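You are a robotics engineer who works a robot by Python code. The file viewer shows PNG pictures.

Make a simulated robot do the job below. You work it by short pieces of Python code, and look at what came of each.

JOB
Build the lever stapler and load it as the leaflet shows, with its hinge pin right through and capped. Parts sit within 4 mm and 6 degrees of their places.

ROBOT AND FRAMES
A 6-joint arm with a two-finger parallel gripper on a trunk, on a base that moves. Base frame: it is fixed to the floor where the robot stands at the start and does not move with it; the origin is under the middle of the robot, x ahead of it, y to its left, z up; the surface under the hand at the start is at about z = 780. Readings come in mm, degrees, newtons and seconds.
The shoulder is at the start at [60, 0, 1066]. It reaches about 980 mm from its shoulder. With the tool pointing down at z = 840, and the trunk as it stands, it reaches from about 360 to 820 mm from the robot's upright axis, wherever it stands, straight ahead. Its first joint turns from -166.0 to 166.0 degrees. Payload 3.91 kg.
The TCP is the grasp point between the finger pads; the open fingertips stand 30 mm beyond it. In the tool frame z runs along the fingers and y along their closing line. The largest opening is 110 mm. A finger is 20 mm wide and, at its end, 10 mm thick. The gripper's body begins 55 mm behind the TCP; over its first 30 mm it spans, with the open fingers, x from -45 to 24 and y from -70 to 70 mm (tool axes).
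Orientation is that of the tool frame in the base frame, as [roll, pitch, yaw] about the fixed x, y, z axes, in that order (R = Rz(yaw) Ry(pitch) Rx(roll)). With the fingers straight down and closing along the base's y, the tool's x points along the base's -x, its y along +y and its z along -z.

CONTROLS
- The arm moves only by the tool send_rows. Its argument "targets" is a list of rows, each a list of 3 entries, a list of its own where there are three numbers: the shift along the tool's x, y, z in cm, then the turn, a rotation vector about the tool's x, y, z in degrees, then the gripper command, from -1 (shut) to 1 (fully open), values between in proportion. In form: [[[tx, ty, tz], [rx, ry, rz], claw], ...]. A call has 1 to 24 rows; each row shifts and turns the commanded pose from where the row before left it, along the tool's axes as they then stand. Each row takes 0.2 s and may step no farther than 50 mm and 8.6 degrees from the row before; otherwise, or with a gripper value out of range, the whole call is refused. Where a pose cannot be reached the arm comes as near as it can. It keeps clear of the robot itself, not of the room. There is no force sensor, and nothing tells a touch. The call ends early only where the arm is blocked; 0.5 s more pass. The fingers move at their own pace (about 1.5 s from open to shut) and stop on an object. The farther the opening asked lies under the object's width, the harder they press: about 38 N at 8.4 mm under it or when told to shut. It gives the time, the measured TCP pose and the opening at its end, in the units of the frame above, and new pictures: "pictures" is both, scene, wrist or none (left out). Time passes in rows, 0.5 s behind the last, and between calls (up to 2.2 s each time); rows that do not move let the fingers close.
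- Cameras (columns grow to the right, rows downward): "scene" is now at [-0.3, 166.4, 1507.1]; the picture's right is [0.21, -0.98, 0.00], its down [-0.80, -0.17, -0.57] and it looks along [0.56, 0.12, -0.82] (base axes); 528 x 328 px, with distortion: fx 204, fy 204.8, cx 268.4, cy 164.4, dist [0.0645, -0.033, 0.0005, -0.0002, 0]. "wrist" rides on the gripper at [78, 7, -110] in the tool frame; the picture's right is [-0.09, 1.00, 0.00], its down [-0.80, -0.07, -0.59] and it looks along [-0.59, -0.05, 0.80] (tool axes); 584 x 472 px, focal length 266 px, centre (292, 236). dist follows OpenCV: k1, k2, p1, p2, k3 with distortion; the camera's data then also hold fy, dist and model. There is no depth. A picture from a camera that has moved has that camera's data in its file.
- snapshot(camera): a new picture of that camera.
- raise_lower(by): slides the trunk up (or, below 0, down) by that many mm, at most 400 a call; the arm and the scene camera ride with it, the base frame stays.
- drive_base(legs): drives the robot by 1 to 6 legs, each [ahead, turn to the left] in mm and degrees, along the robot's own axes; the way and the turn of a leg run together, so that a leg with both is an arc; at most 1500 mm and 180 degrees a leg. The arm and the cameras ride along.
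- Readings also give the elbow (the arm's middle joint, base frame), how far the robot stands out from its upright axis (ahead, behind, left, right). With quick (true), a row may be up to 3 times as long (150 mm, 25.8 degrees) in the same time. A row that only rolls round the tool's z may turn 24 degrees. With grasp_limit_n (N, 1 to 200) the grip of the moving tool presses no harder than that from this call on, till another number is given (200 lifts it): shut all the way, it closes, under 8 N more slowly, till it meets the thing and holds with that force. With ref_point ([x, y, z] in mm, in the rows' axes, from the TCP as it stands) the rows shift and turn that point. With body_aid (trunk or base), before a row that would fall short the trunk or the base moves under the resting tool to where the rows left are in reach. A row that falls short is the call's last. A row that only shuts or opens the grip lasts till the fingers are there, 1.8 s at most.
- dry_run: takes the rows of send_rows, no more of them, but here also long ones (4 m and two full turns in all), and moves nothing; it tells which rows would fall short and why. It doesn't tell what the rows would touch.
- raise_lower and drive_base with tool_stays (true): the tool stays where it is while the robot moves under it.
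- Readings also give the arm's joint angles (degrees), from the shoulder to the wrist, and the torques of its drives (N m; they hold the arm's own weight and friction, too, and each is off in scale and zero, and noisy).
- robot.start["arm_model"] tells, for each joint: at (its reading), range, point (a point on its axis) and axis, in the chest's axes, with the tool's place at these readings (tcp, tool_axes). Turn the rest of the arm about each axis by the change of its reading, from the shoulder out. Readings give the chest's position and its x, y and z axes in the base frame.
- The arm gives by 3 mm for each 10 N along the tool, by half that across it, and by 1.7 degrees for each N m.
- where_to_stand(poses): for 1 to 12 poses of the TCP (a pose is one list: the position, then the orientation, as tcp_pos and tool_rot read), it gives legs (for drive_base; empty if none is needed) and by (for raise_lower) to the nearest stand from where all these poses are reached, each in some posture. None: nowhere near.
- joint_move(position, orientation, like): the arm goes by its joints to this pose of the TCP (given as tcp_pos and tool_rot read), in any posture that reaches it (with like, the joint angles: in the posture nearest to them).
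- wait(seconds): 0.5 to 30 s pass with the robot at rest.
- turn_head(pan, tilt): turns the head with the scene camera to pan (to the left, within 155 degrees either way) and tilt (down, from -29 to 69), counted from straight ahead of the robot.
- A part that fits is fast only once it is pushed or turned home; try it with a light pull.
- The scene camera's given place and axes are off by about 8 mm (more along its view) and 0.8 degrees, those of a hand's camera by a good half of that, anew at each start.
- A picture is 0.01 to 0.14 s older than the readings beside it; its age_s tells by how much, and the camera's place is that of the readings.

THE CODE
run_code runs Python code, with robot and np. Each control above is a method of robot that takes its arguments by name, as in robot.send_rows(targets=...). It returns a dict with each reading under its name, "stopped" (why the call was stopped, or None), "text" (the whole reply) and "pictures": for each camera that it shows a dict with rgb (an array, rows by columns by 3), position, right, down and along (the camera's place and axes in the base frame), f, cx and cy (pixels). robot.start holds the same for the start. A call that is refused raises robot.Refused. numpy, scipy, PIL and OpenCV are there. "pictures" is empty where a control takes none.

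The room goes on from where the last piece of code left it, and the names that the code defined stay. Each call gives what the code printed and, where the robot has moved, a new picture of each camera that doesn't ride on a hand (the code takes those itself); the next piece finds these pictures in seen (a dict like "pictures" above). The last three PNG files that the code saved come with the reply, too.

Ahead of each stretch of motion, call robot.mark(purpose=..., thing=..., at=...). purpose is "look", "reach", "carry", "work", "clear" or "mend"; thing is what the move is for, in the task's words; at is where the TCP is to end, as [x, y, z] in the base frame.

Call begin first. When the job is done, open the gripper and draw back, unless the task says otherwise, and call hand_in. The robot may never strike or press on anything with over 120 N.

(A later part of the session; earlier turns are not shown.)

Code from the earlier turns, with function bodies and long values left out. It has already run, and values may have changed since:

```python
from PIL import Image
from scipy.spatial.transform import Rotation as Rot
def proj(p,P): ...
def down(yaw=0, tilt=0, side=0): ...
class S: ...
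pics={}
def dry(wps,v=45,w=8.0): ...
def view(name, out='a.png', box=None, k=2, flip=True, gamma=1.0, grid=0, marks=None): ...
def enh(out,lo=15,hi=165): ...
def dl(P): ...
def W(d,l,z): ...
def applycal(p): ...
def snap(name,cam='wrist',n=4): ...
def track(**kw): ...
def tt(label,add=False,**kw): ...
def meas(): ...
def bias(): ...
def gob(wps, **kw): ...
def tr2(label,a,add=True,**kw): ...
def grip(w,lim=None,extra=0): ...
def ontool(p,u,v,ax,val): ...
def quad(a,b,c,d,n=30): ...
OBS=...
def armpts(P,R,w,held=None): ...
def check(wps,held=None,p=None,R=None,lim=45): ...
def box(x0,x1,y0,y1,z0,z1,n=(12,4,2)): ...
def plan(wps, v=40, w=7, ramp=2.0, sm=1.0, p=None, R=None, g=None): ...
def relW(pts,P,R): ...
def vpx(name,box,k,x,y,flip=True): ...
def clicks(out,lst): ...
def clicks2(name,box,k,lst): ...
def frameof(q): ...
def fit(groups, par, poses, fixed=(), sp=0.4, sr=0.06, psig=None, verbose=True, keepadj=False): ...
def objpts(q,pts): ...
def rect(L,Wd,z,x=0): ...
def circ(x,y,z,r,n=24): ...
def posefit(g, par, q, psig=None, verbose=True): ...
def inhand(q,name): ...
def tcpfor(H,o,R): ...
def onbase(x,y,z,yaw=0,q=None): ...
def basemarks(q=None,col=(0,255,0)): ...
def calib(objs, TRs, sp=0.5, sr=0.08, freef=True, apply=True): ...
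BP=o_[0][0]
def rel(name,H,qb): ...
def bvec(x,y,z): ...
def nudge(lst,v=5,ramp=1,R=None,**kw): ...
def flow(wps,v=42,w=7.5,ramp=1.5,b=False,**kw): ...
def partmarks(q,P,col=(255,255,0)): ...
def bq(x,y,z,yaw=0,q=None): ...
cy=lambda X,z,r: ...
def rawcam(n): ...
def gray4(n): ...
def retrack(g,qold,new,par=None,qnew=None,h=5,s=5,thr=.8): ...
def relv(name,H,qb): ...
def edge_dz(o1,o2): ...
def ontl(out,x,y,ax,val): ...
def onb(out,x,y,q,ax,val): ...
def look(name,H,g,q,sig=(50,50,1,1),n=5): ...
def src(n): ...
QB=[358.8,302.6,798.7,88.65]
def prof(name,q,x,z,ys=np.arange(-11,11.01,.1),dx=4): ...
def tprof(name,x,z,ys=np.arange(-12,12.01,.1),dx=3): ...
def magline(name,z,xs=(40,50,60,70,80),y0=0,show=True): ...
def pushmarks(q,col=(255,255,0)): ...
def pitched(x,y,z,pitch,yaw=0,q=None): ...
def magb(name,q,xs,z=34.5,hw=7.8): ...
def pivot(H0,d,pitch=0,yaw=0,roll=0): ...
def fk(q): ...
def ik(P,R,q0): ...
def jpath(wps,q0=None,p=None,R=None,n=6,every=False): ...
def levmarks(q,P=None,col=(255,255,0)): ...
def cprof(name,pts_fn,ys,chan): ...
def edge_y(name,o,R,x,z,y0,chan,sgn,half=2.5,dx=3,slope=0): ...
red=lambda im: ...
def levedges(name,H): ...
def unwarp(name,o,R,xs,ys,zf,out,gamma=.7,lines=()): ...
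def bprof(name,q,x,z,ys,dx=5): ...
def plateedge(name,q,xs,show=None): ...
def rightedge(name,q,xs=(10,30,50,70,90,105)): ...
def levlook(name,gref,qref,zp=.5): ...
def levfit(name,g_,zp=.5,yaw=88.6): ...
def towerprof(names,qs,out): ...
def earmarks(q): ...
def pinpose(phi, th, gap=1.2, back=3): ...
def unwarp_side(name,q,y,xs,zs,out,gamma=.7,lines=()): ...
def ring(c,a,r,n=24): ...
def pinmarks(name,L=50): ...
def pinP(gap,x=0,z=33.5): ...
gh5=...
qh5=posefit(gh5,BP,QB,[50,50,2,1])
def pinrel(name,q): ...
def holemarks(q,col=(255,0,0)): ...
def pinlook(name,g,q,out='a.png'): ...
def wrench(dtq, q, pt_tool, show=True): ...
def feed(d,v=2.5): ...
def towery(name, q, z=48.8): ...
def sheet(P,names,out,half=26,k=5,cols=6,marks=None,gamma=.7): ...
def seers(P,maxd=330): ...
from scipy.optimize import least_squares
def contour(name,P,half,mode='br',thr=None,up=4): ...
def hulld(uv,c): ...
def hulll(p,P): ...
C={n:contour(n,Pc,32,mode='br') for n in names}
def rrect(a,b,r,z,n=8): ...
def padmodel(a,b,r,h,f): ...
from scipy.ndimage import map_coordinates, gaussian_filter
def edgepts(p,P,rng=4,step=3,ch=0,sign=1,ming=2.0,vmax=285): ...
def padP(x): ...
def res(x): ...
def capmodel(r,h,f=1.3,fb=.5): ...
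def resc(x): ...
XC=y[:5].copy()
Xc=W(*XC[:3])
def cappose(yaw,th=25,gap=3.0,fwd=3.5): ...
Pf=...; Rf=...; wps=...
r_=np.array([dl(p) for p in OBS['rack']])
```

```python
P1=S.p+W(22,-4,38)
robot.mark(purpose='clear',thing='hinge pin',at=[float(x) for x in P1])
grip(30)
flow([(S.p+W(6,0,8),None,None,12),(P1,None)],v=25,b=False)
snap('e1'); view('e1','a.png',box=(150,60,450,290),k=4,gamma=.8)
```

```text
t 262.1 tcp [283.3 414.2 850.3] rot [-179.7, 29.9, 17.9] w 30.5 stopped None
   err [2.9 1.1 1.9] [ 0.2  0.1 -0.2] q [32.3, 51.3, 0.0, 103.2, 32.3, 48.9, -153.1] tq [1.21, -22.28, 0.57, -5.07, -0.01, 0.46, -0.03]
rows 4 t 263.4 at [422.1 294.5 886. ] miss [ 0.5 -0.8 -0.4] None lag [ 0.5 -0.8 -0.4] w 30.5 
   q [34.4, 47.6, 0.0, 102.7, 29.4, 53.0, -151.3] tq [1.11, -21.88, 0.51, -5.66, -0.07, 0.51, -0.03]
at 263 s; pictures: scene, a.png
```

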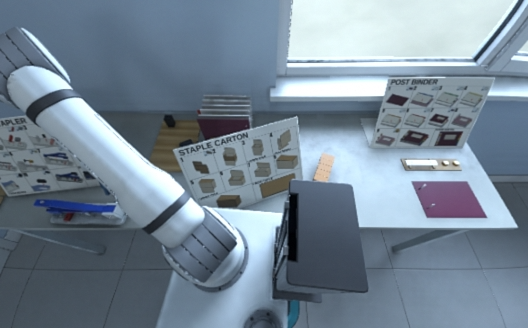

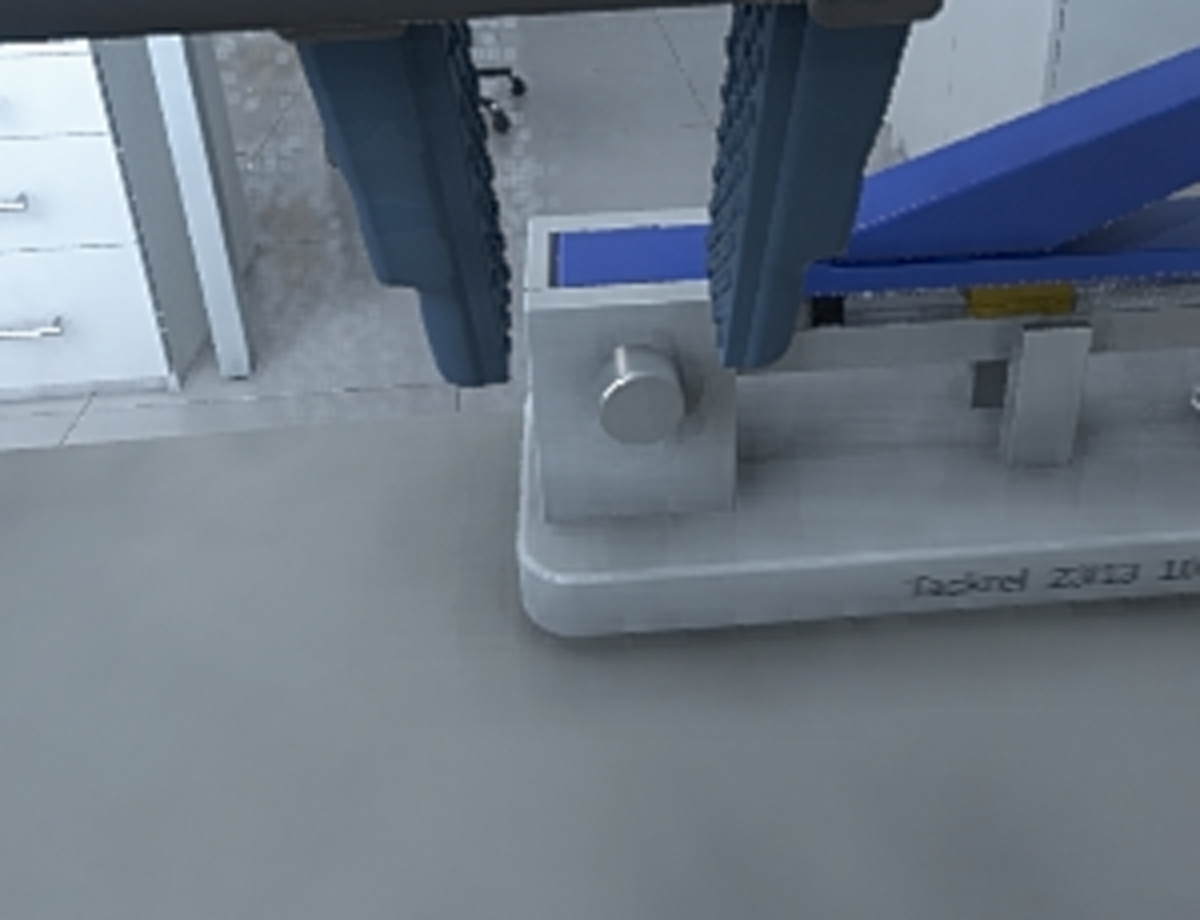

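```python
print(gh5)
view('e1','a.png',box=(250,115,340,245),k=9,gamma=.9); enh('a.png',60,200)
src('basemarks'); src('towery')
```

```text
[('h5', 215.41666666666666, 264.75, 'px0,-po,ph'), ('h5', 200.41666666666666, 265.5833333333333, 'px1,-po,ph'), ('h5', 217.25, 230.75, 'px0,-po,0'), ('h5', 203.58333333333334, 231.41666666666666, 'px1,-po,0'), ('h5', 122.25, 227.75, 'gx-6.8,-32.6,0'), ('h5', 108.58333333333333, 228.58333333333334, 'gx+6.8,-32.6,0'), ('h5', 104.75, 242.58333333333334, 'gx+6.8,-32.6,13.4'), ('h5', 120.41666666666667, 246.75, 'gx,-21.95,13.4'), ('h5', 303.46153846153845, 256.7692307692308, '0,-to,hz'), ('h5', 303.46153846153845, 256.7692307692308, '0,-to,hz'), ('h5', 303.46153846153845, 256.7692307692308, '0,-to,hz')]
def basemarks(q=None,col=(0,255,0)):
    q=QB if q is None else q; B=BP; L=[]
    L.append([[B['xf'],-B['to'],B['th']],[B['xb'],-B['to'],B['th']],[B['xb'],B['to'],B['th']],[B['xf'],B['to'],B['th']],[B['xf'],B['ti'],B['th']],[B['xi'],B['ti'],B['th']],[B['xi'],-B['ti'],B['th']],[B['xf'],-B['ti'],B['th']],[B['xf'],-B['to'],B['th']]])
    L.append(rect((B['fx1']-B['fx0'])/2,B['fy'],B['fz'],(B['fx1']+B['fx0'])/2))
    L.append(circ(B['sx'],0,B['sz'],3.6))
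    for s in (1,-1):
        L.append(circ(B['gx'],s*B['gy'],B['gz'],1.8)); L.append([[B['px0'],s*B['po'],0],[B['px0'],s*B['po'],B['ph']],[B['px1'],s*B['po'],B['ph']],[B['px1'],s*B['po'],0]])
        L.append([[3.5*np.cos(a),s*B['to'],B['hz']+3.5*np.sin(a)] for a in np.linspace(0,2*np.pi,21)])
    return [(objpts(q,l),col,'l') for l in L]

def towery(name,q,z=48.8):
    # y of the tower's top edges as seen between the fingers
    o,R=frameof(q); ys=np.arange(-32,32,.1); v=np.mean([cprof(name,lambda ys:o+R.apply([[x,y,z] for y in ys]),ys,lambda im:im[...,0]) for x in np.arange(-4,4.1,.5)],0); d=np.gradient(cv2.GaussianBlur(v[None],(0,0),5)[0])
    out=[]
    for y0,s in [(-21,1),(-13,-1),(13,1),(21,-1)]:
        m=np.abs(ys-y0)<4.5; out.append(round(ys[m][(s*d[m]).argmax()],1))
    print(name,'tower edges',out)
at 263 s; pictures: a.png
```

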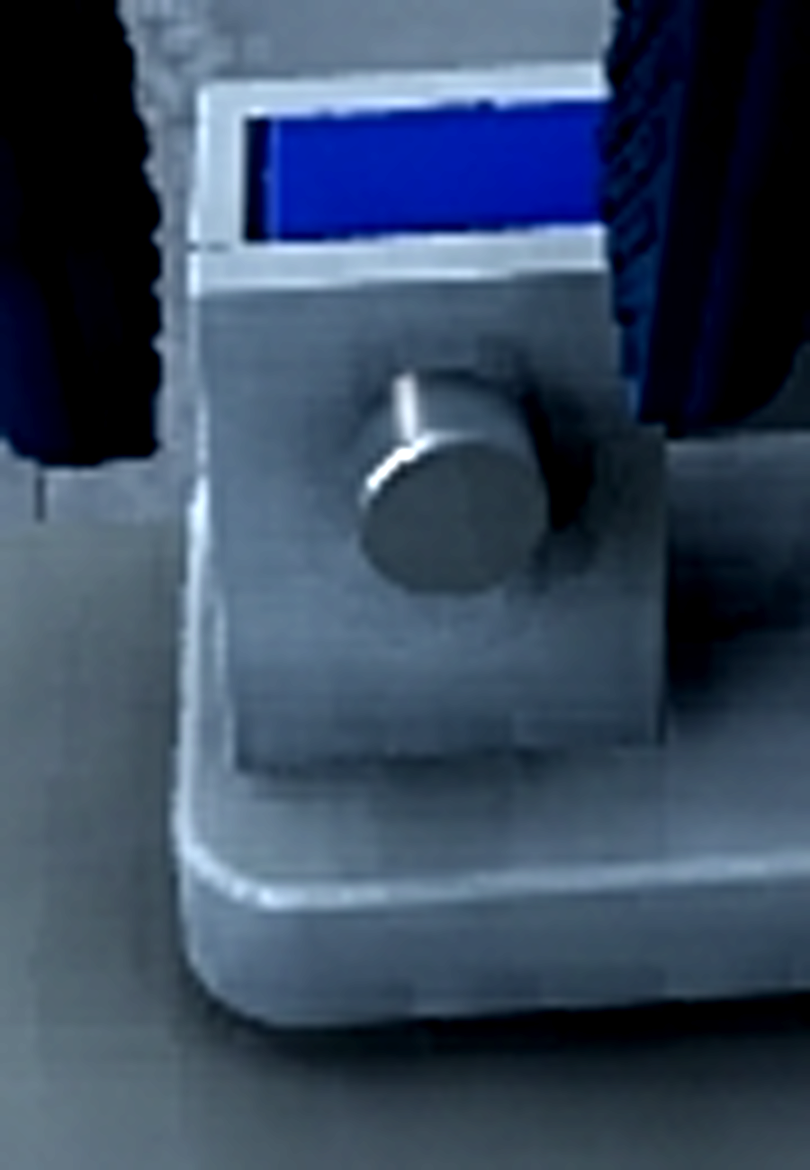

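```python
ge1=clicks('a.png',[('xb,to,th',200,87),('xb,-to,th',190,298),('xb,-to,0',236,775),('xf,-to,0',664,743),('xi,ti,th',247,118),('xi,-ti,th',246,243)])
ge1+=retrack(gh5[:8],qh5,'e1',qnew=[357.2,301.8,798.5,88.3])
qe1=posefit(ge1,BP,[357.2,301.8,798.5,88.3])
print('head end centre',onb('a.png',452,514,qe1,2,33.3),'head top at wall',onb('a.png',440,370,qe1,2,41.3))
def ycirc(y,r,x=0,z=33.5): return [[x+r*np.cos(a),y,z+r*np.sin(a)] for a in np.linspace(0,2*np.pi,33)]
view('e1','a.png',box=(90,115,340,285),k=5,gamma=.9,marks=basemarks(qe1)+[(objpts(qe1,ycirc(y,8)),(255,0,0),'l') for y in (-21,-31)])
```

```text
tracked 6 of 8
pose [357.16, 300.74, 797.92, 88.27] rms 0.68 [('px0,-po,ph', [-1.1, 0.0]), ('px1,-po,0', [2.5, 0.6])]
head end centre [0.54, -31.69, 33.3] head top at wall [0.47, -22.55, 41.3]
at 263 s; pictures: a.png
```

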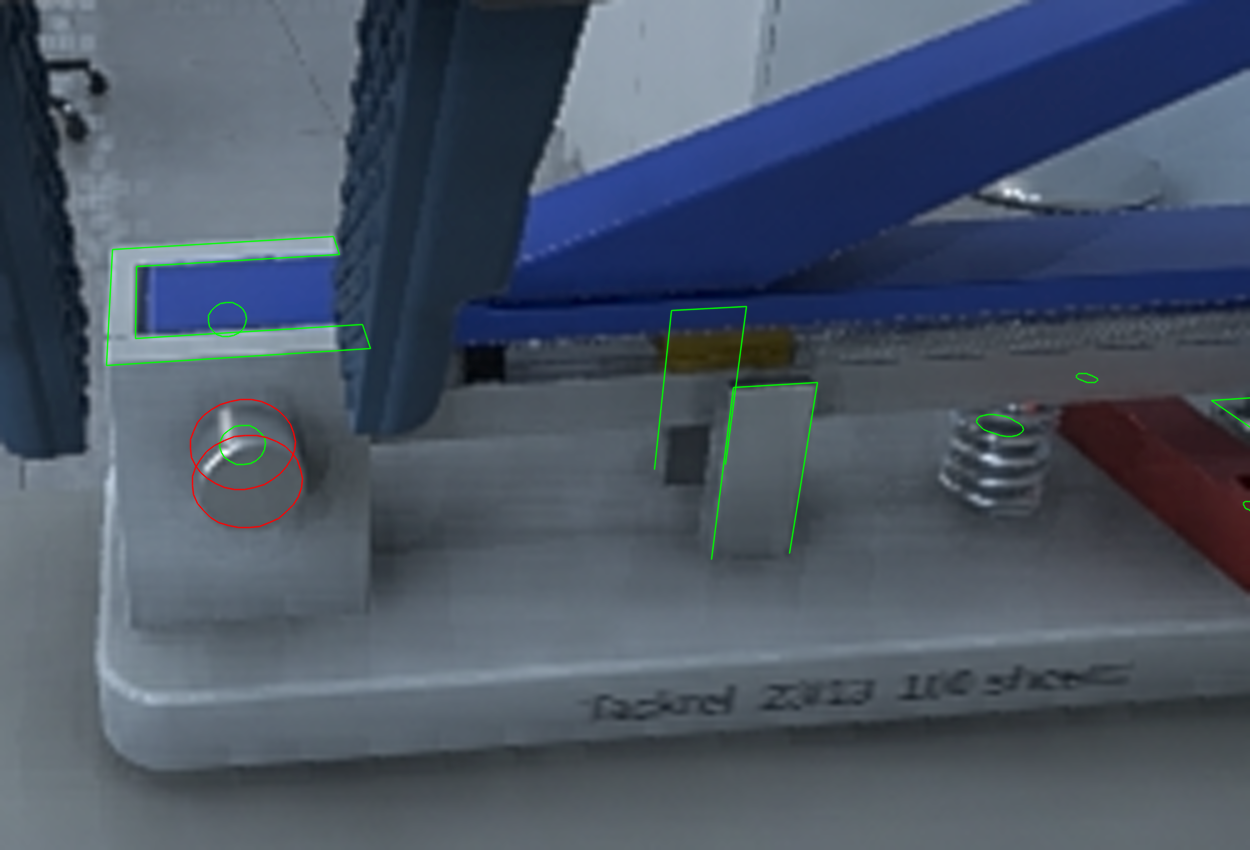

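```python
QB=[357.2,301.3,798.2,88.3]
Pg,Rg=cappose(205,20,gap=3.0,fwd=3.5)
robot.mark(purpose='reach',thing='cap',at=[float(x) for x in Pg])
wps=[(W(490,205,888),down(202,24)),(Pg+W(-8,10,45),Rg),(Pg+[0,0,20],Rg,None,18)]
check(wps,lim=60); jpath(wps)
flow(wps,v=40,b=False)
snap('e2'); view('e2','a.png',k=2,gamma=.8,marks=[(hulll(rawcam('e2'),Xc+capmodel(7.3,12.8)),(0,255,0),'l')])
```

```text
clear: {('fore', 'rack'): (31, np.float64(3.0)), ('wrist', 'rack'): (28, np.float64(3.0)), ('cam', 'rack'): (35, np.float64(3.0)), ('body', 'rack'): (42, np.float64(3.0))} L 509 541
[44, 44, 0, 108, 19, 49, -158] 0.0
[56, 46, 0, 109, 11, 44, -167] 0.0
[58, 49, 0, 108, 10, 42, -168] 0.0
rows 9 t 265.6 at [564.   99.1 841.7] miss [-0.6 -1.   1.2] [ 0.   0.1 -0.4] lag [-0.6 -1.   1.2] w 30.5 
   q [58.0, 48.9, 0.0, 108.0, 10.6, 42.3, -168.1] tq [0.47, -22.33, 0.46, -4.29, -0.23, 0.24, 0.03]
at 266 s; pictures: scene, a.png
```

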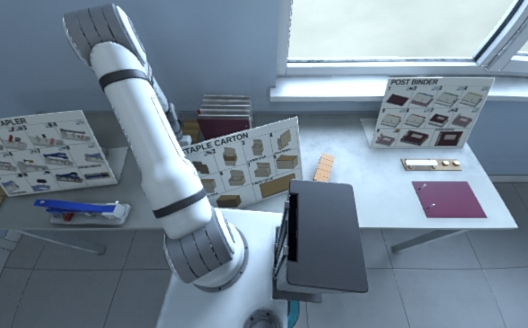

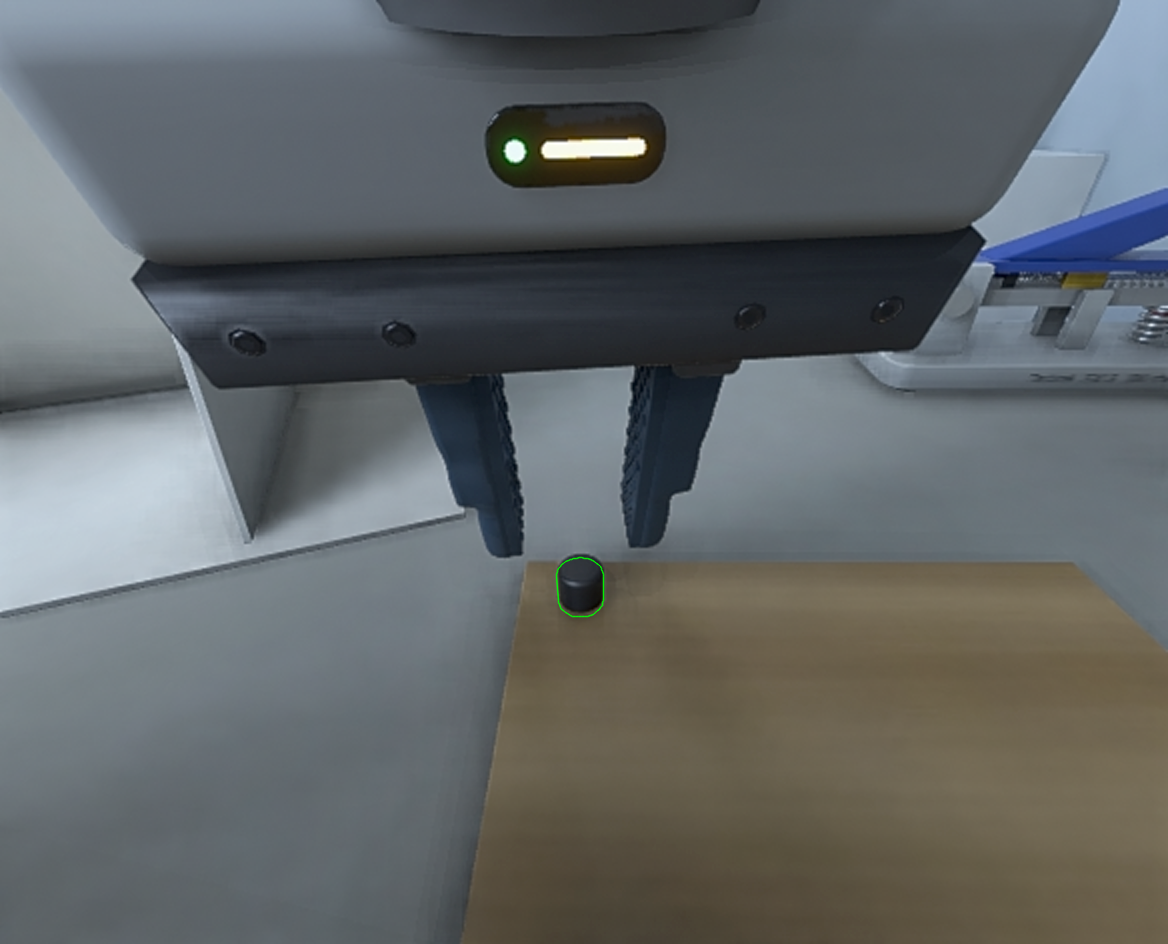

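```python
def capfit(name,X0,free=(0,1,2),sig=(50,50,50),r=7.3,h=12.8,rngs=(4,2,1.5),out=None):
    p=rawcam(name); d=np.zeros(3); M=capmodel(r,h)
    for rng in rngs:
        c=edgepts(p,X0+W(*d)+M,rng,step=1)
        d=least_squares(lambda d:np.r_[hulld(proj(p,X0+W(*d)+M),c)/np.sqrt(len(c)/12)/.2,d/np.array(sig)],d,loss='cauchy').x
    X=X0+W(*d); print(name,'cap at',np.round(dl(X),2),'rms',hulld(proj(p,X+M),c).std().round(2),len(c),'in tool',np.round(p['R'].inv().apply(X-p['tcp']),2))
    if out:
        u,v=proj(p,X+[0,0,6])[0]; view(p,out,box=(u-25,v-25,u+25,v+25),k=14,gamma=.7,marks=[(hulll(p,X+M),(0,255,0),'l'),(c,(255,0,0))])
    return X
capfit('e2',Xc); X2=capfit('e2',Xc,sig=(1,1,.8),out='a.png')
view('e2','b.png',box=(20,160,350,230),k=4,gamma=.8)
```

```text
e2 cap at [558.7  99.8 787.4] rms 0.09 88 in tool [13.8 -1.2 52.9]
e2 cap at [558.6  99.8 787.3] rms 0.09 88 in tool [13.7 -1.2 52.9]
at 266 s; pictures: a.png, b.png
```

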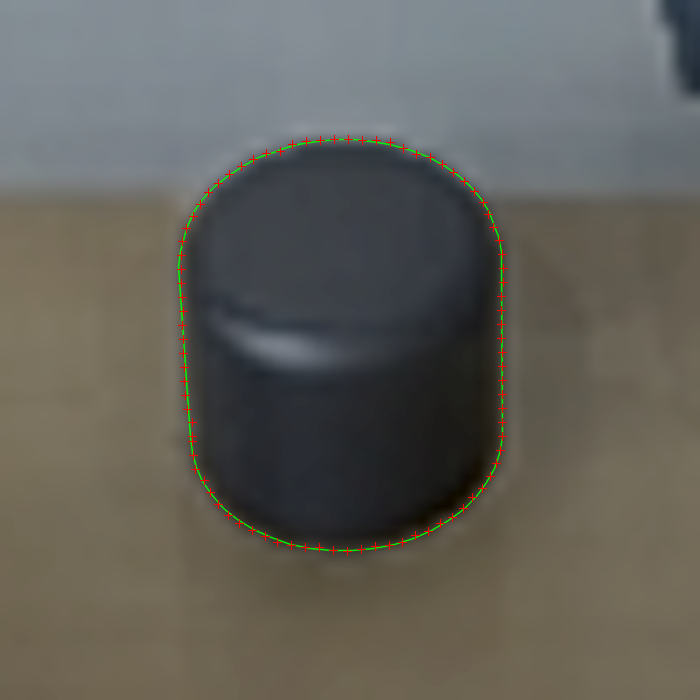

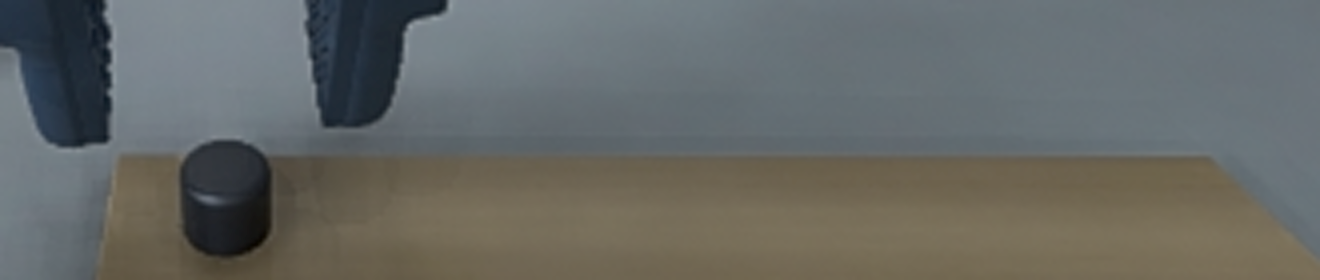

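```python
Hc=Rg.inv().apply(Xc-Pg); print(Hc)
p=pics['e2']; dP=X2-p['R'].apply(Hc)-p['tcp']; print(dl(dP))
flow([(S.p+dP+[0,0,6],None,None,10),(S.p+dP,None,26,4)],v=10,ramp=1,b=False)
snap('e3'); X3=capfit('e3',X2,sig=(1,1,.8),out='a.png'); view('e3','b.png',box=(0,100,420,290),k=3,gamma=.8)
```

```text
[ 7.  -0.  33.4]
[ -0.5   1.2 -20.6]
rows 4 t 267.1 at [564.5 101.9 821. ] miss [0.4 0.6 1.1] None lag [0.4 0.6 1.1] w 30.5 
   q [57.7, 51.7, 0.0, 106.9, 11.0, 40.7, -168.4] tq [0.86, -21.66, 0.62, -4.61, -0.11, 0.22, -0.04]
e3 cap at [559.1  99.7 787. ] rms 0.12 93 in tool [ 6.3  1.6 33.8]
at 267 s; pictures: scene, a.png, b.png
```

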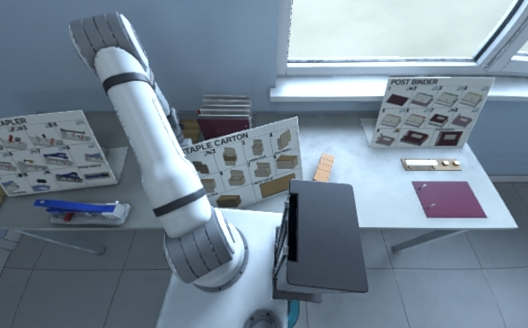

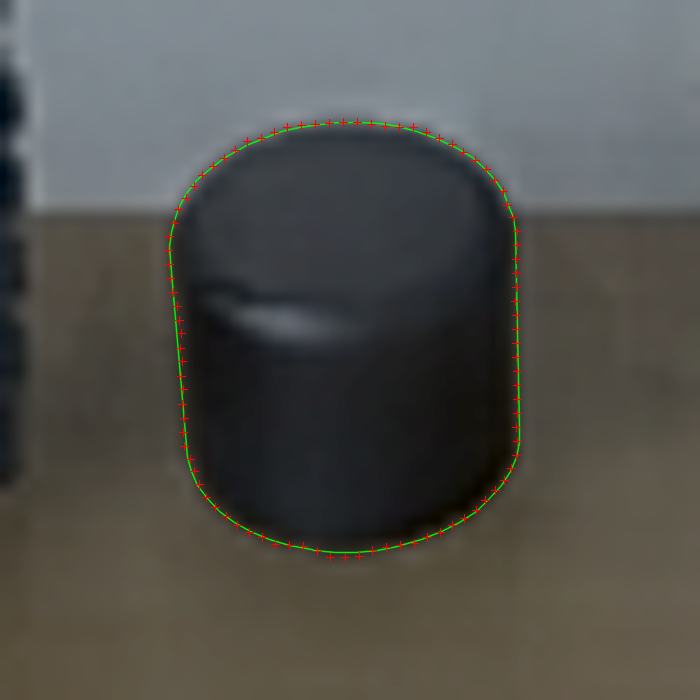

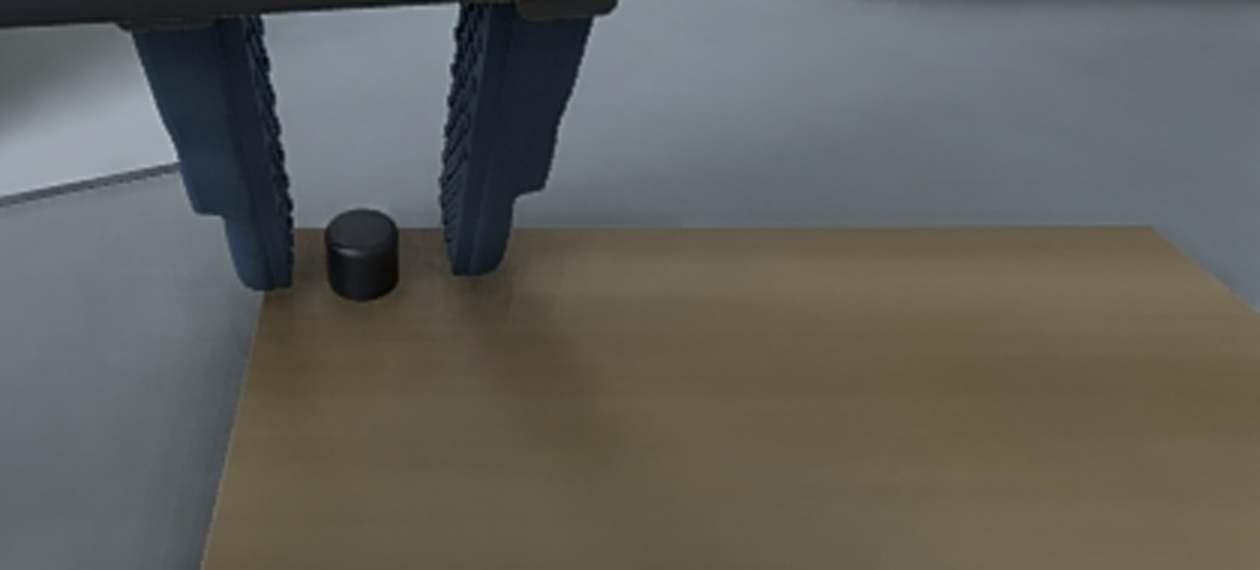

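```python
grip(0,30)
snap('e4',n=8); X4=capfit('e4',X3,sig=(1,2,.8),out='a.png'); view('e4','b.png',box=(0,100,420,290),k=3,gamma=.8)
```

```text
t 268.1 tcp [501.1 279.1 821.9] rot [-180.0, 20.2, 24.9] w 14.1 stopped None
   err [ 0.7 -0.3  2. ] [-0.1  0.2 -0.1] q [57.7, 51.7, 0.0, 106.8, 11.0, 40.8, -168.3] tq [0.8, -21.57, 0.39, -4.63, -0.24, 0.31, 0.06]
e4 cap at [558.9 101.3 787.1] rms 0.41 86 in tool [ 6.4  0.1 34.3]
at 268 s; pictures: scene, a.png, b.png
```

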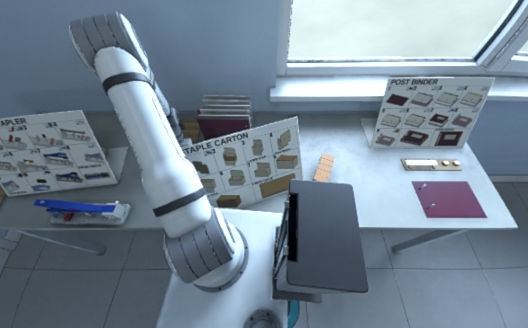

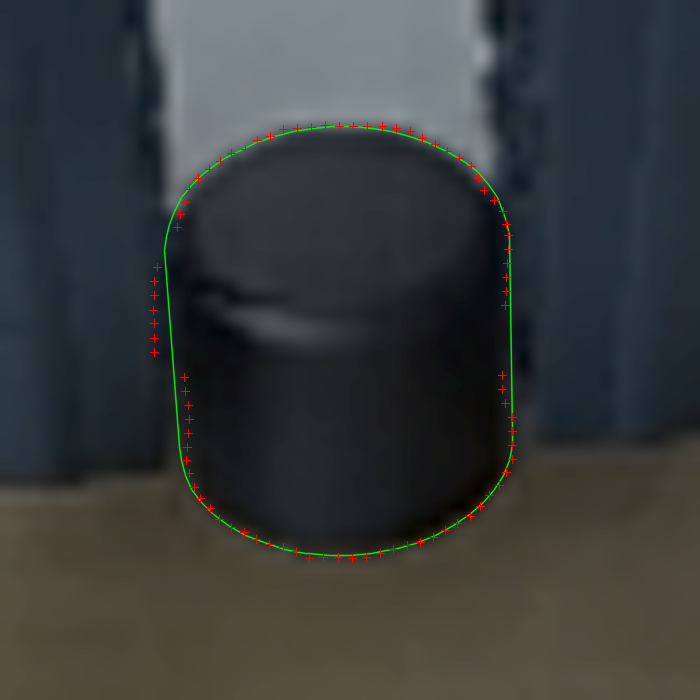

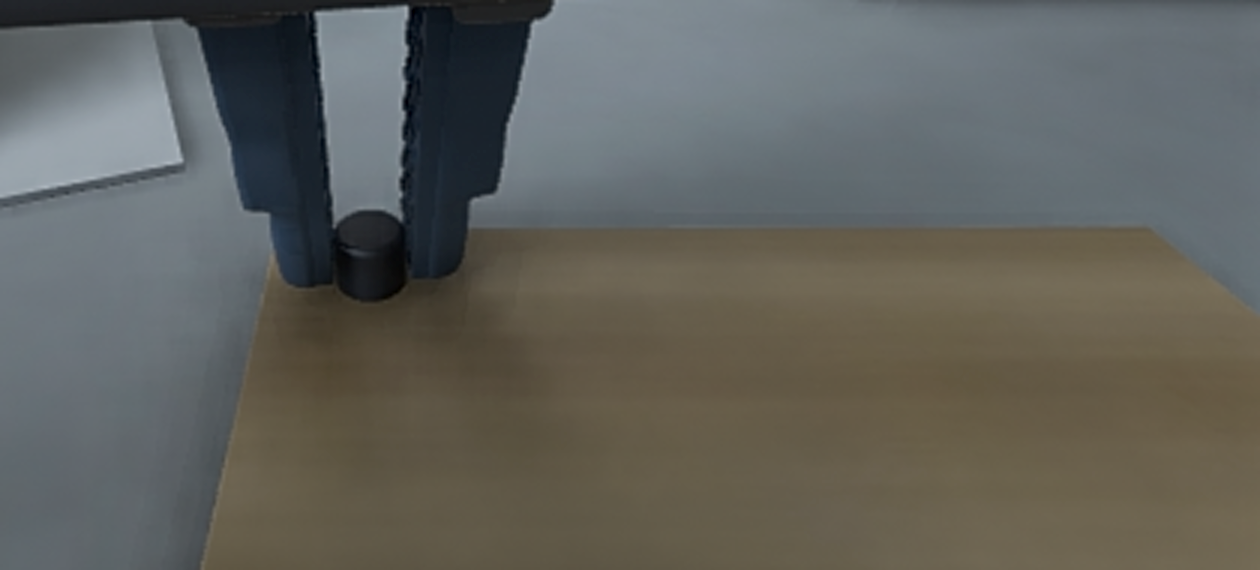

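```python
def boardP(b): # d,l,z,yaw,len,wid,thick
    return objpts(b[:4],[[x,y,z] for x in (0,b[4]) for y in (0,b[5]) for z in (0,-b[6])])
def adjcam(n,a):
    p=dict(pics[n]); p['adj']=np.array(a); applycal(p); return p
def bedge(p,P,rng,step=6):
    if (np.array([(x-p['position'])@p['along'] for x in P])<15).any():
        # clip by sampling the edges
        Q=np.array([P[i]+(P[j]-P[i])*t for i in range(8) for j in range(i) for t in np.linspace(0,1,40)]); P=Q[(Q-p['position'])@p['along']>25]
    return P
def segs(b):
    P=boardP(b); return [(P[i],P[j]) for i,j in ((0,2),(0,4),(2,6),(4,6))],[(P[i+1],P[j+1]) for i,j in ((0,2),(0,4),(2,6),(4,6))]
def lineobs(p,A,B,rng,inside,n=40):
    rgb=p['rgb'].astype(float); col=gaussian_filter(rgb[...,0]-rgb[...,2],.7); out=[]
    for t in np.linspace(.02,.98,n):
        X=A+(B-A)*t
        if (X-p['position'])@p['along']<30: continue
        c,c2,ci=proj(p,np.array([X,X+(B-A)*.002,X+(inside-X)*.02])); d=(c2-c)/np.linalg.norm(c2-c); nn=np.array([d[1],-d[0]]); nn*=np.sign(nn@(c-ci))
        if not(8<c[0]<575 and 8<c[1]<270): continue
        ts=np.arange(-rng,rng+.01,.1); q=c+ts[:,None]*nn; f=map_coordinates(col,[q[:,1],q[:,0]],order=3)
        a,b_=map_coordinates(col,np.array([c-(rng+1)*nn,c+(rng+1)*nn]).T[::-1],order=1)
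        g=-np.gradient(f,.1); j=g.argmax()
        if a>8 and b_<0 and 1<j<len(ts)-2: out.append(q[j])
    return np.array(out).reshape(-1,2)
bn=['v1','v2','r1','r2','k2','k3','k4','c2','a1','a2','u1','t1','p1','e2','e3']
b=np.array([545,83,787,0,300,188,6.])
for n in ('e2','e3','v1','r1'):
    p=rawcam(n)
tiles=[]
for n in ('e2','v1','r1','k2'):
    p=rawcam(n); T,Bt=segs(b); mk=[]
    for A,B in T:
        Q=np.array([A+(B-A)*t for t in np.linspace(0,1,50)]); Q=Q[(Q-p['position'])@p['along']>30]
        if len(Q)>1: mk.append((Q,(0,255,0),'l'))
    view(p,'a.png',box=(0,0,584,290),k=1.4,marks=mk); tiles.append(np.array(Image.open('a.png')))
Image.fromarray(np.vstack([np.hstack(tiles[:2]),np.hstack(tiles[2:])])).save('a.png')
```

```text
at 268 s; pictures: a.png
```

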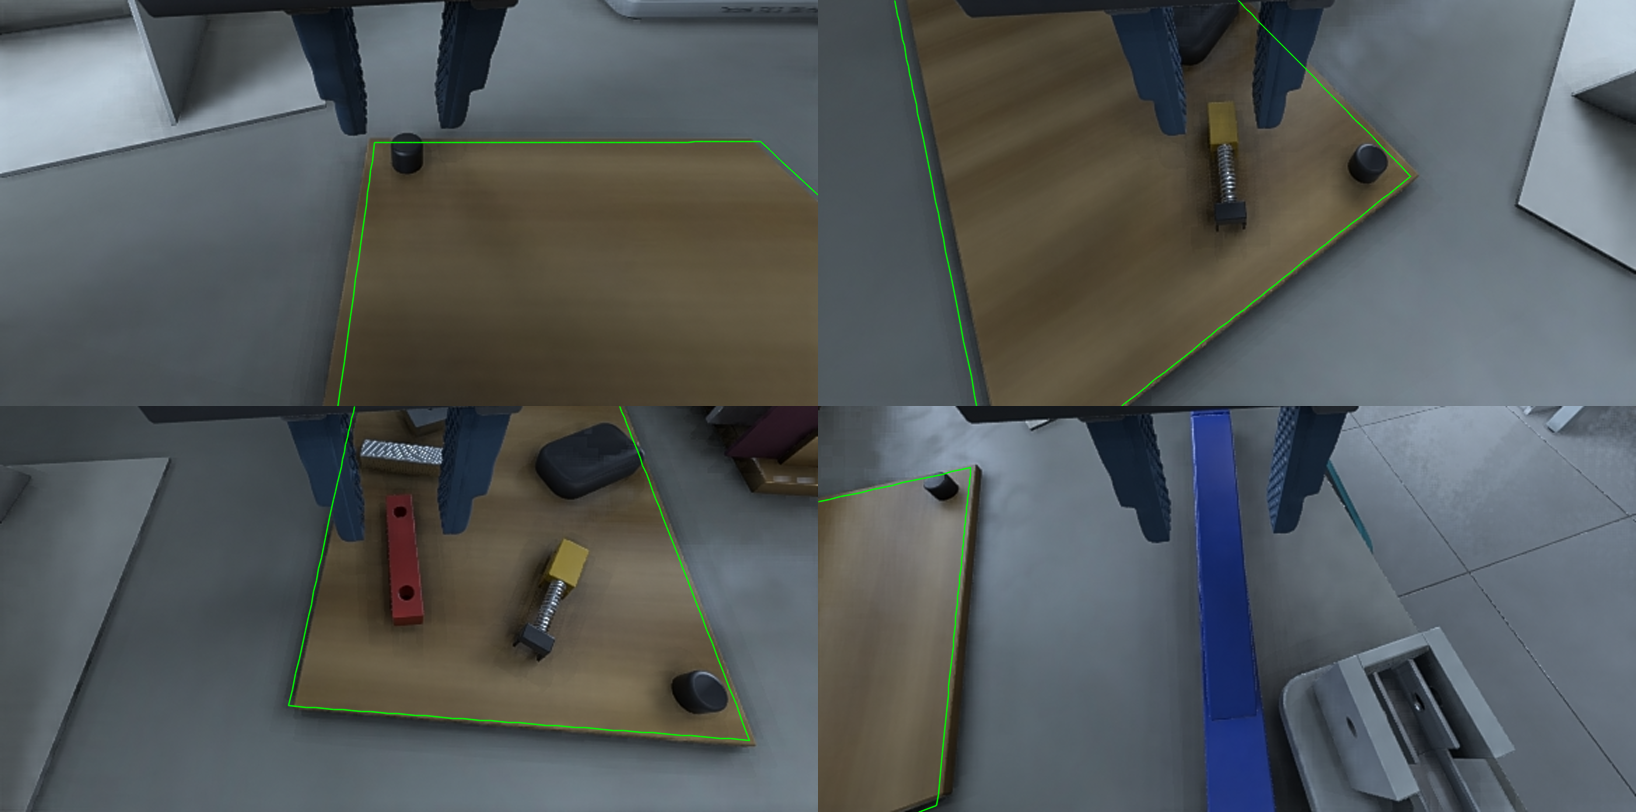

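```python
bn=['v1','v2','r1','r2','k2','k3','c2','a1','a2','u1','t1','p1','e2','e3']
capn=['v1','v2','r1','r2','k2','k3','e2','e3']
x=np.r_[543,81,787,-.5,300,189,6., XC[0],XC[1],7.3,12.8, np.zeros(6*len(bn))]
def unpack(x): return x[:7],x[7:11],{n:x[11+6*i:17+6*i] for i,n in enumerate(bn)}
def outer(p,b,k):
    T,Bt=segs(b); A,B=T[k]; cen=boardP(b).mean(0); nrm=np.cross(B-A,[0,0,1]); nrm*=np.sign(nrm@(A-cen))
    return (Bt[k] if nrm@(p['position']-A)>0 else T[k]),cen
def lres(p,A,B,c):
    n=np.cross(A-p['position'],B-p['position']); l=np.array([n@p['right'],n@p['down'],n@p['along']]); 
    return ((c[:,0]-p['cx'])*l[0]+(c[:,1]-p['cy'])*l[1]+p['f']*l[2])/np.hypot(l[0],l[1])
def resb(x):
    b,c,A=unpack(x); r=[]
    for n in bn:
        p=adjcam(n,A[n])
        for k in range(4):
            o=LO[n,k]
            if len(o)>3: r+=list(lres(p,*outer(p,b,k)[0],o)/.25/np.sqrt(len(o)/3))
        if n in capn: r+=list(hulld(proj(p,W(c[0],c[1],b[2])+capmodel(c[2],c[3])),C[n])/np.sqrt(len(C[n])/10)/.2)
        r+=list(A[n][:3]/.8)+list(A[n][3:]/.2)
    return np.r_[r,(b[6]-6)/1]
LO={}
for rng in (7,3,2):
    b,c,A=unpack(x)
    for n in bn:
        p=adjcam(n,A[n])
        for k in range(4):
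            (a_,b_),cen=outer(p,b,k); LO[n,k]=lineobs(p,a_,b_,rng,cen)
        if n in capn: C[n]=edgepts(p,W(c[0],c[1],b[2])+capmodel(c[2],c[3]),min(rng,3),step=1.5)
    s=least_squares(resb,x,loss='soft_l1',max_nfev=15); x=s.x; print(np.round(x[:11],2),s.cost)
b,c,A=unpack(x)
for n in bn: print(n,np.round(A[n],2),[len(LO[n,k]) for k in range(4)])
for n in ('e2','e3'):
    p=adjcam(n,A[n]); print(n,'cap in tool',np.round(p['Rt'].inv().apply(W(c[0],c[1],b[2])-p['t']),2),'axis',np.round(p['Rt'].inv().apply([0,0,-1]),4))
XB=x.copy()
```

```text
[543.4  80.1 787.   -0.4 298.1 188.5   7.1 560.  100.2   7.2  12.9] 219.45679148102892
[543.4  80.1 787.   -0.4 298.1 188.3   7.2 560.  100.2   7.2  12.8] 158.4967936958546
[543.4  80.2 787.1  -0.4 298.  188.2   7.2 560.  100.3   7.3  12.8] 124.67799540530324
v1 [-0.4  0.9  0.4  0.2 -0.2  0.1] [31, 10, 28, 0]
v2 [-1.1 -0.2 -0.2  0.2 -0.1  0. ] [31, 13, 25, 0]
r1 [ 0.1 -0.7  0.2 -0.1 -0.1  0.1] [40, 21, 12, 0]
r2 [-0.1 -0.6  0.6 -0.2 -0.1  0. ] [40, 16, 14, 0]
k2 [ 0.9  0.4  0.   0.  -0.1  0.1] [40, 4, 1, 0]
k3 [ 0.5  0.8 -0.7  0.1  0.1  0.1] [39, 0, 0, 0]
c2 [-1.3 -0.2 -0.1 -0.  -0.  -0.1] [20, 15, 0, 7]
a1 [ 0.1 -0.3 -0.2  0.  -0.1 -0. ] [0, 21, 23, 16]
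a2 [-0.2  0.6  0.6  0.1 -0.1 -0. ] [0, 22, 17, 0]
u1 [ 0.1 -1.6 -0.4  0.  -0.  -0. ] [0, 11, 19, 29]
t1 [ 0.4 -1.4  0.5  0.   0.   0. ] [24, 0, 29, 10]
p1 [-1.2 -0.  -0.   0.1 -0.   0.1] [0, 3, 23, 25]
e2 [ 1.   0.8 -0.4  0.1 -0.  -0. ] [36, 14, 4, 0]
e3 [ 0.4  0.7 -0.2 -0.  -0.  -0.1] [32, 12, 2, 0]
e2 cap in tool [13.8 -1.2 52.7] axis [0.3 0.  0.9]
e3 cap in tool [ 6.5  1.6 33.5] axis [ 0.3 -0.   0.9]
at 268 s; pictures: none, as the robot has not moved
```

```python
p=adjcam('e3',A['e3']); CA=p['Rt'].inv().apply([0,0,-1]); CA[1]=0; CA/=np.linalg.norm(CA); th=np.degrees(np.arctan2(CA[0],CA[2])); print(th)
CM=np.array([6.55,0.1,33.7])
Rf=down(19+QB[3]+90,th-90); print(frameof(QB)[1].inv().apply(Rf.apply(CA)))
def cappos(y,x=0,z=33.5,q=None): return objpts(QB if q is None else q,[x,y,z])-Rf.apply(CM)
Ps=cappos(44); print(dl(Ps))
wps=[(S.p+[0,0,14],None,None,12),(S.p+W(-15,12,45),None),(W(465,205,900),down(200,-5)),(W(345,265,902),down(197.5,-42)),(Ps+W(-6,-4,22),down(197.3,-66)),(Ps,Rf,None,14)]
check(wps,lim=70); jpath(wps)
robot.mark(purpose='carry',thing='cap',at=[float(v) for v in cappos(22)])
flow(wps,v=40,w=6.5,b=False)
snap('e5',n=8); view('e5','a.png',k=2,gamma=.8,marks=basemarks())
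```

```text
20.014115416955534
[ 0. -1.  0.]
[279.3 303.7 837.1]
clear: {('fore', 'rack'): (21, np.float64(0.0)), ('wrist', 'rack'): (25, np.float64(0.0)), ('cam', 'rack'): (37, np.float64(0.8)), ('body', 'leaf2'): (68, np.float64(2.4)), ('body', 'rack'): (44, np.float64(1.0))} L 385 520
[58, 50, 0, 108, 11, 42, -168] 0.0
[56, 45, 0, 110, 11, 44, -166] 0.0
[34, 34, 0, 125, -12, 18, -118] 0.0
[-2, 39, 0, 129, -80, 43, -17] 0.0
[-18, 58, 0, 116, -73, 68, -7] 0.0
[-18, 63, 0, 112, -74, 71, -5] 0.0
rows 19 t 272.2 at [280.1 305.3 840.2] miss [0.7 1.6 3.1] [ 0.2  0.1 -0.1] lag [0.7 1.6 3.1] w 14.1 
   q [-17.6, 62.7, 0.0, 112.4, -74.4, 71.1, -4.8] tq [1.15, -22.63, 0.4, -1.89, -0.36, 1.01, 0.03]
at 272 s; pictures: scene, a.png
```

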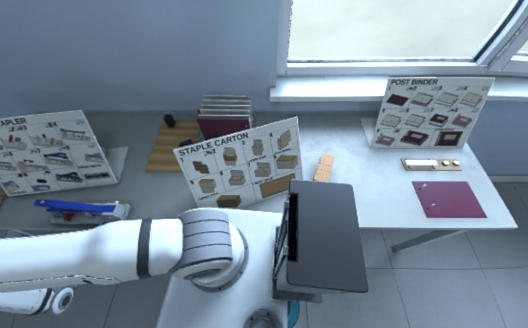

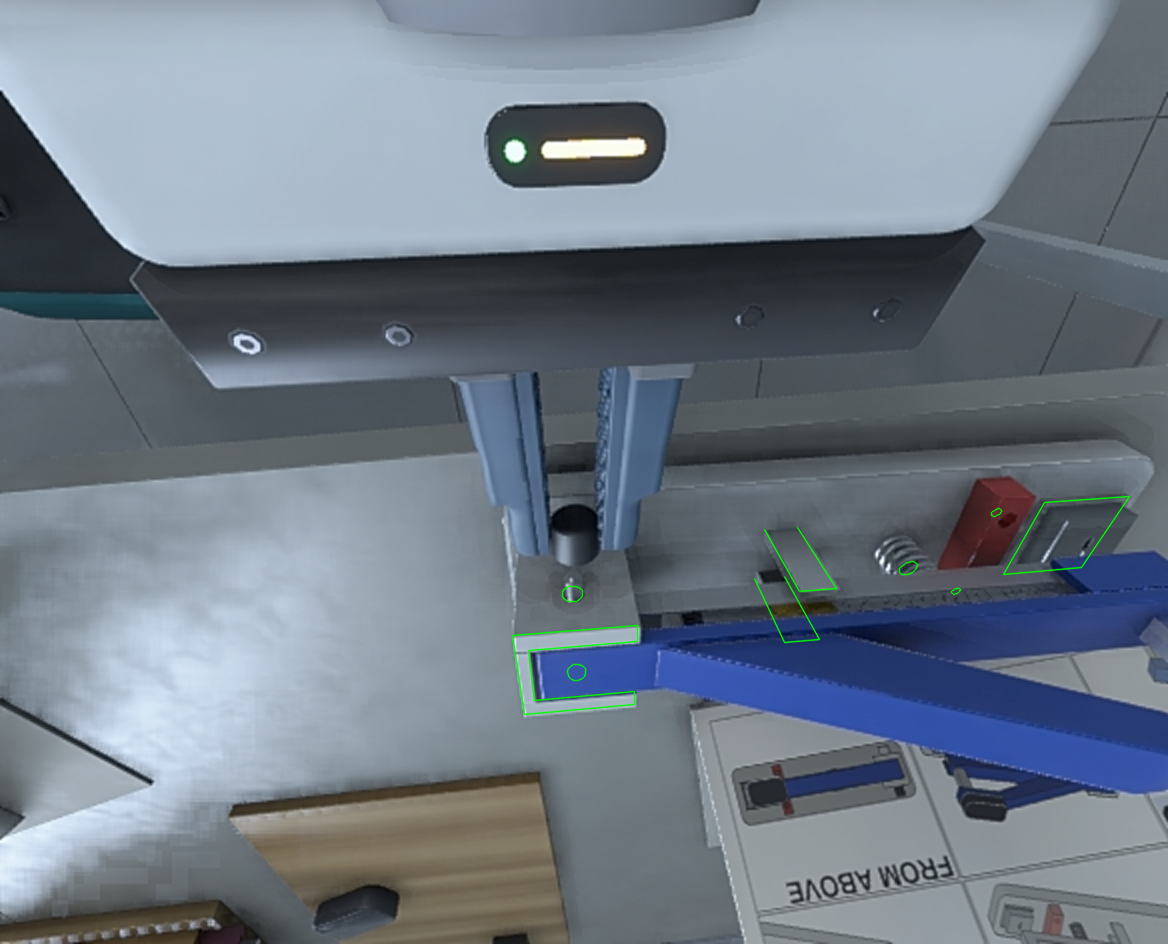

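```python
view('e5','a.png',box=(255,105,340,230),k=9,gamma=1); enh('a.png',20,210)
view('e5','b.png',box=(0,140,240,265),k=6,gamma=.9)
```

```text
at 272 s; pictures: a.png, b.png
```

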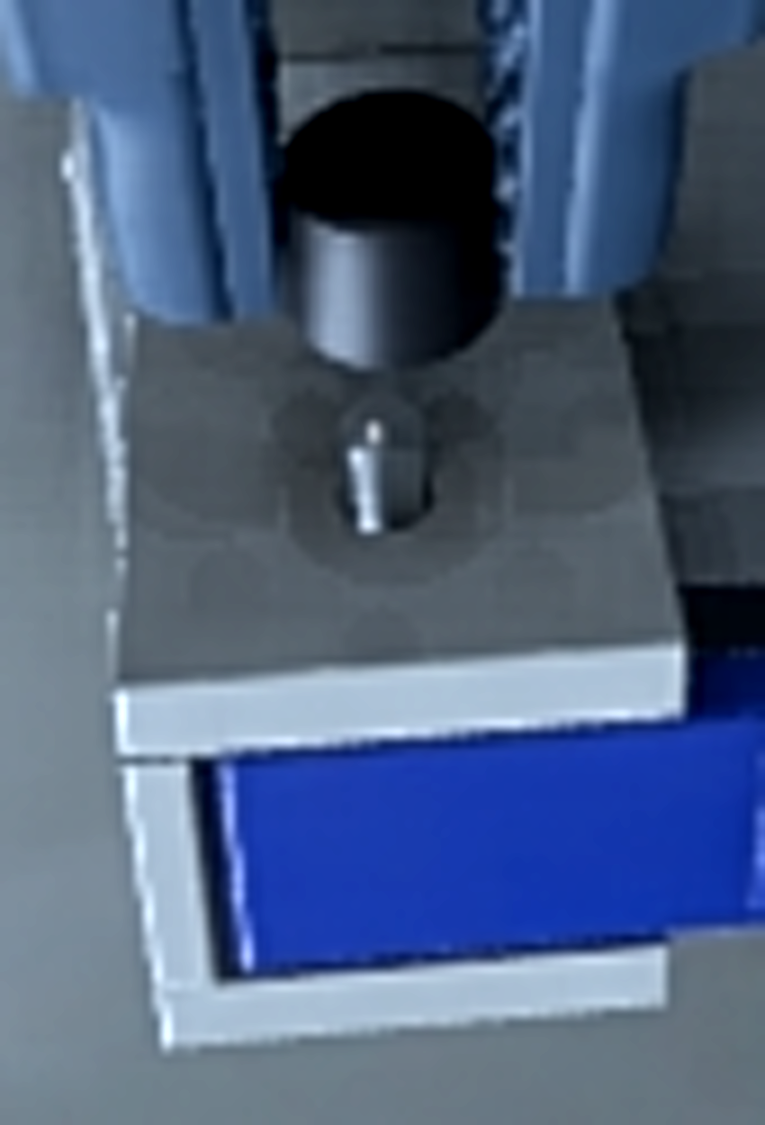

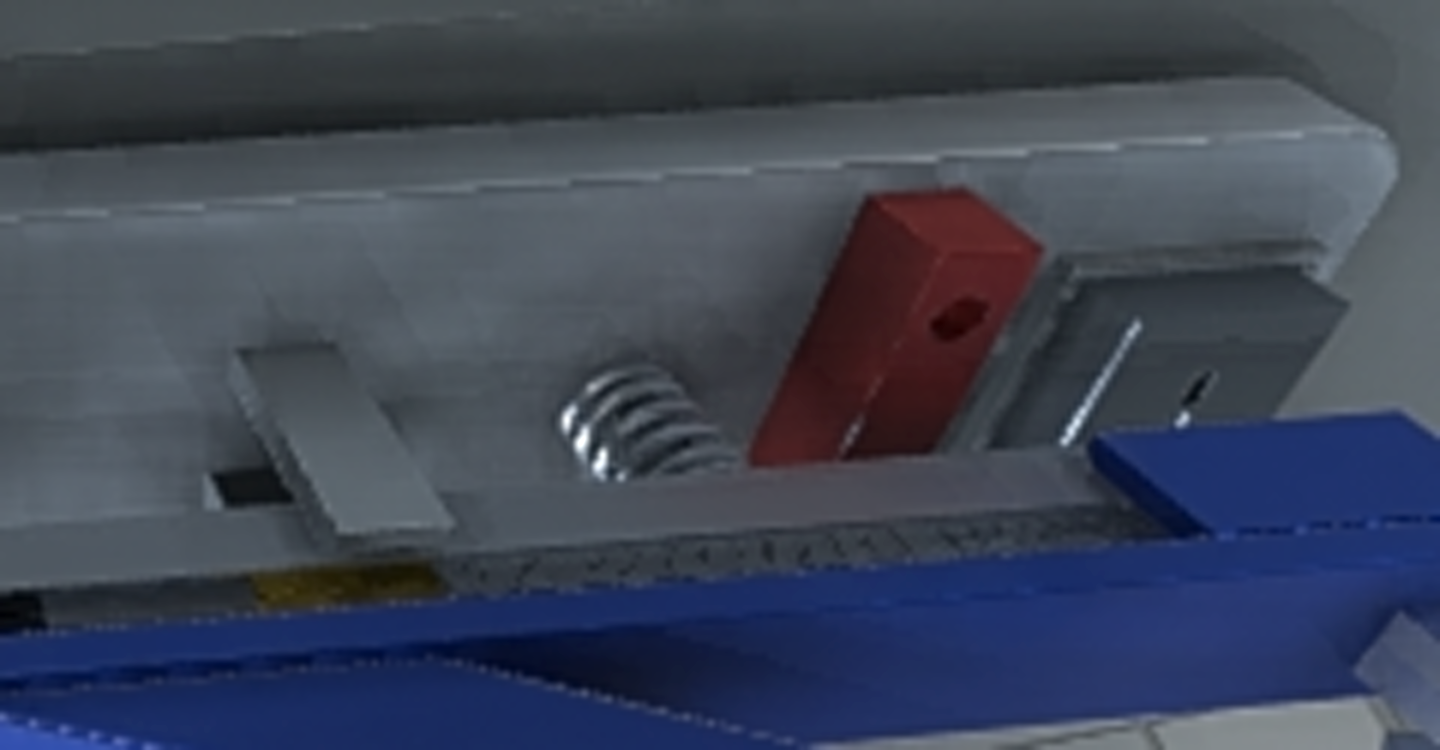

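```python
ge5=clicks('a.png',[('xb,to,th',116,686),('xf,to,th',685,640),('xf,ti,th',686,717),('xb,-to,th',163,1049),('xf,-to,th',667,1004),('xi,-ti,th',215,981),('xi,ti,th',191,759)])
ge5+=clicks('b.png',[('px0,po,0',234,348),('px1,po,0',333,342),('px0,po,ph',338,535),('px1,po,ph',455,529),('gx-6.8,32.6,0',869,196),('gx+6.8,32.6,0',968,187),('gx-6.8,32.6,13.4',940,255),('gx+6.8,32.6,13.4',1045,248),('gx,21.95,13.4',961,318)])
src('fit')
qe5=posefit(ge5,BP,QB)
qe5b=posefit(ge5,BP,list(qe5)+[0,0],psig=[100,100,100,100,.2,.2])
```

```text
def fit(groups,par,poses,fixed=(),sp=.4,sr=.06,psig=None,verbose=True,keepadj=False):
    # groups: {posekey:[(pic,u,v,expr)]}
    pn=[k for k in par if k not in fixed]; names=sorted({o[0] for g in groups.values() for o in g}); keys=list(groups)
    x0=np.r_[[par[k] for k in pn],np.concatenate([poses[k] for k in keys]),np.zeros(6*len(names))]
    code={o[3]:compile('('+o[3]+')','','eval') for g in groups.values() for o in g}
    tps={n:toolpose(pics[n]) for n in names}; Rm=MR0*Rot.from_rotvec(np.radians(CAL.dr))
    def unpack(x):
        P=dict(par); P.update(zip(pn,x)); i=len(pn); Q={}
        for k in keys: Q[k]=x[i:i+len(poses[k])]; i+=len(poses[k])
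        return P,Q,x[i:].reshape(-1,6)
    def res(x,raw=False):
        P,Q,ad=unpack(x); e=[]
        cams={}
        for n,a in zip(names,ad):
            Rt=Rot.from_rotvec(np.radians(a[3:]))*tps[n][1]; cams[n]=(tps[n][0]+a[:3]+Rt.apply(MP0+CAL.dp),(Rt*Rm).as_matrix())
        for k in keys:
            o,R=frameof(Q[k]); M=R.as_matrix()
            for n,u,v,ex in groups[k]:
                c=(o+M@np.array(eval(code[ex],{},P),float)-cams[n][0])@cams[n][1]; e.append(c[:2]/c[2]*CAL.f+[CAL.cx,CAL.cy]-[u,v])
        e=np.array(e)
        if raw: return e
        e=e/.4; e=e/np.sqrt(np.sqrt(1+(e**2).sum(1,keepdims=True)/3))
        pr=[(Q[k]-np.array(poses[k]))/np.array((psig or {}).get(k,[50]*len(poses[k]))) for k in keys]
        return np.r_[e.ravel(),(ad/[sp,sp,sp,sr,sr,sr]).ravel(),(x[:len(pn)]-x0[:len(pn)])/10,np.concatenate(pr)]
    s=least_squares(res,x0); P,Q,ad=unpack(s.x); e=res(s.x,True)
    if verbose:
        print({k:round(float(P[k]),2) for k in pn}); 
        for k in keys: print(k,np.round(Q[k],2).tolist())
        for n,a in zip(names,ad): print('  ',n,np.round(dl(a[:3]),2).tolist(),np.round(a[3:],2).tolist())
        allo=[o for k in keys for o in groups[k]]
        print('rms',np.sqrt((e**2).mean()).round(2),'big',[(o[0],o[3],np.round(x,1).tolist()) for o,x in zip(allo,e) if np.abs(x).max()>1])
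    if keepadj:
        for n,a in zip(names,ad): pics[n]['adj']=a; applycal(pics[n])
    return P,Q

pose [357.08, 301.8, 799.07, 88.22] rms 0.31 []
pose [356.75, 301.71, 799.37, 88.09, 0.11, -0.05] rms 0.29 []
at 272 s; pictures: none, as the robot has not moved
```

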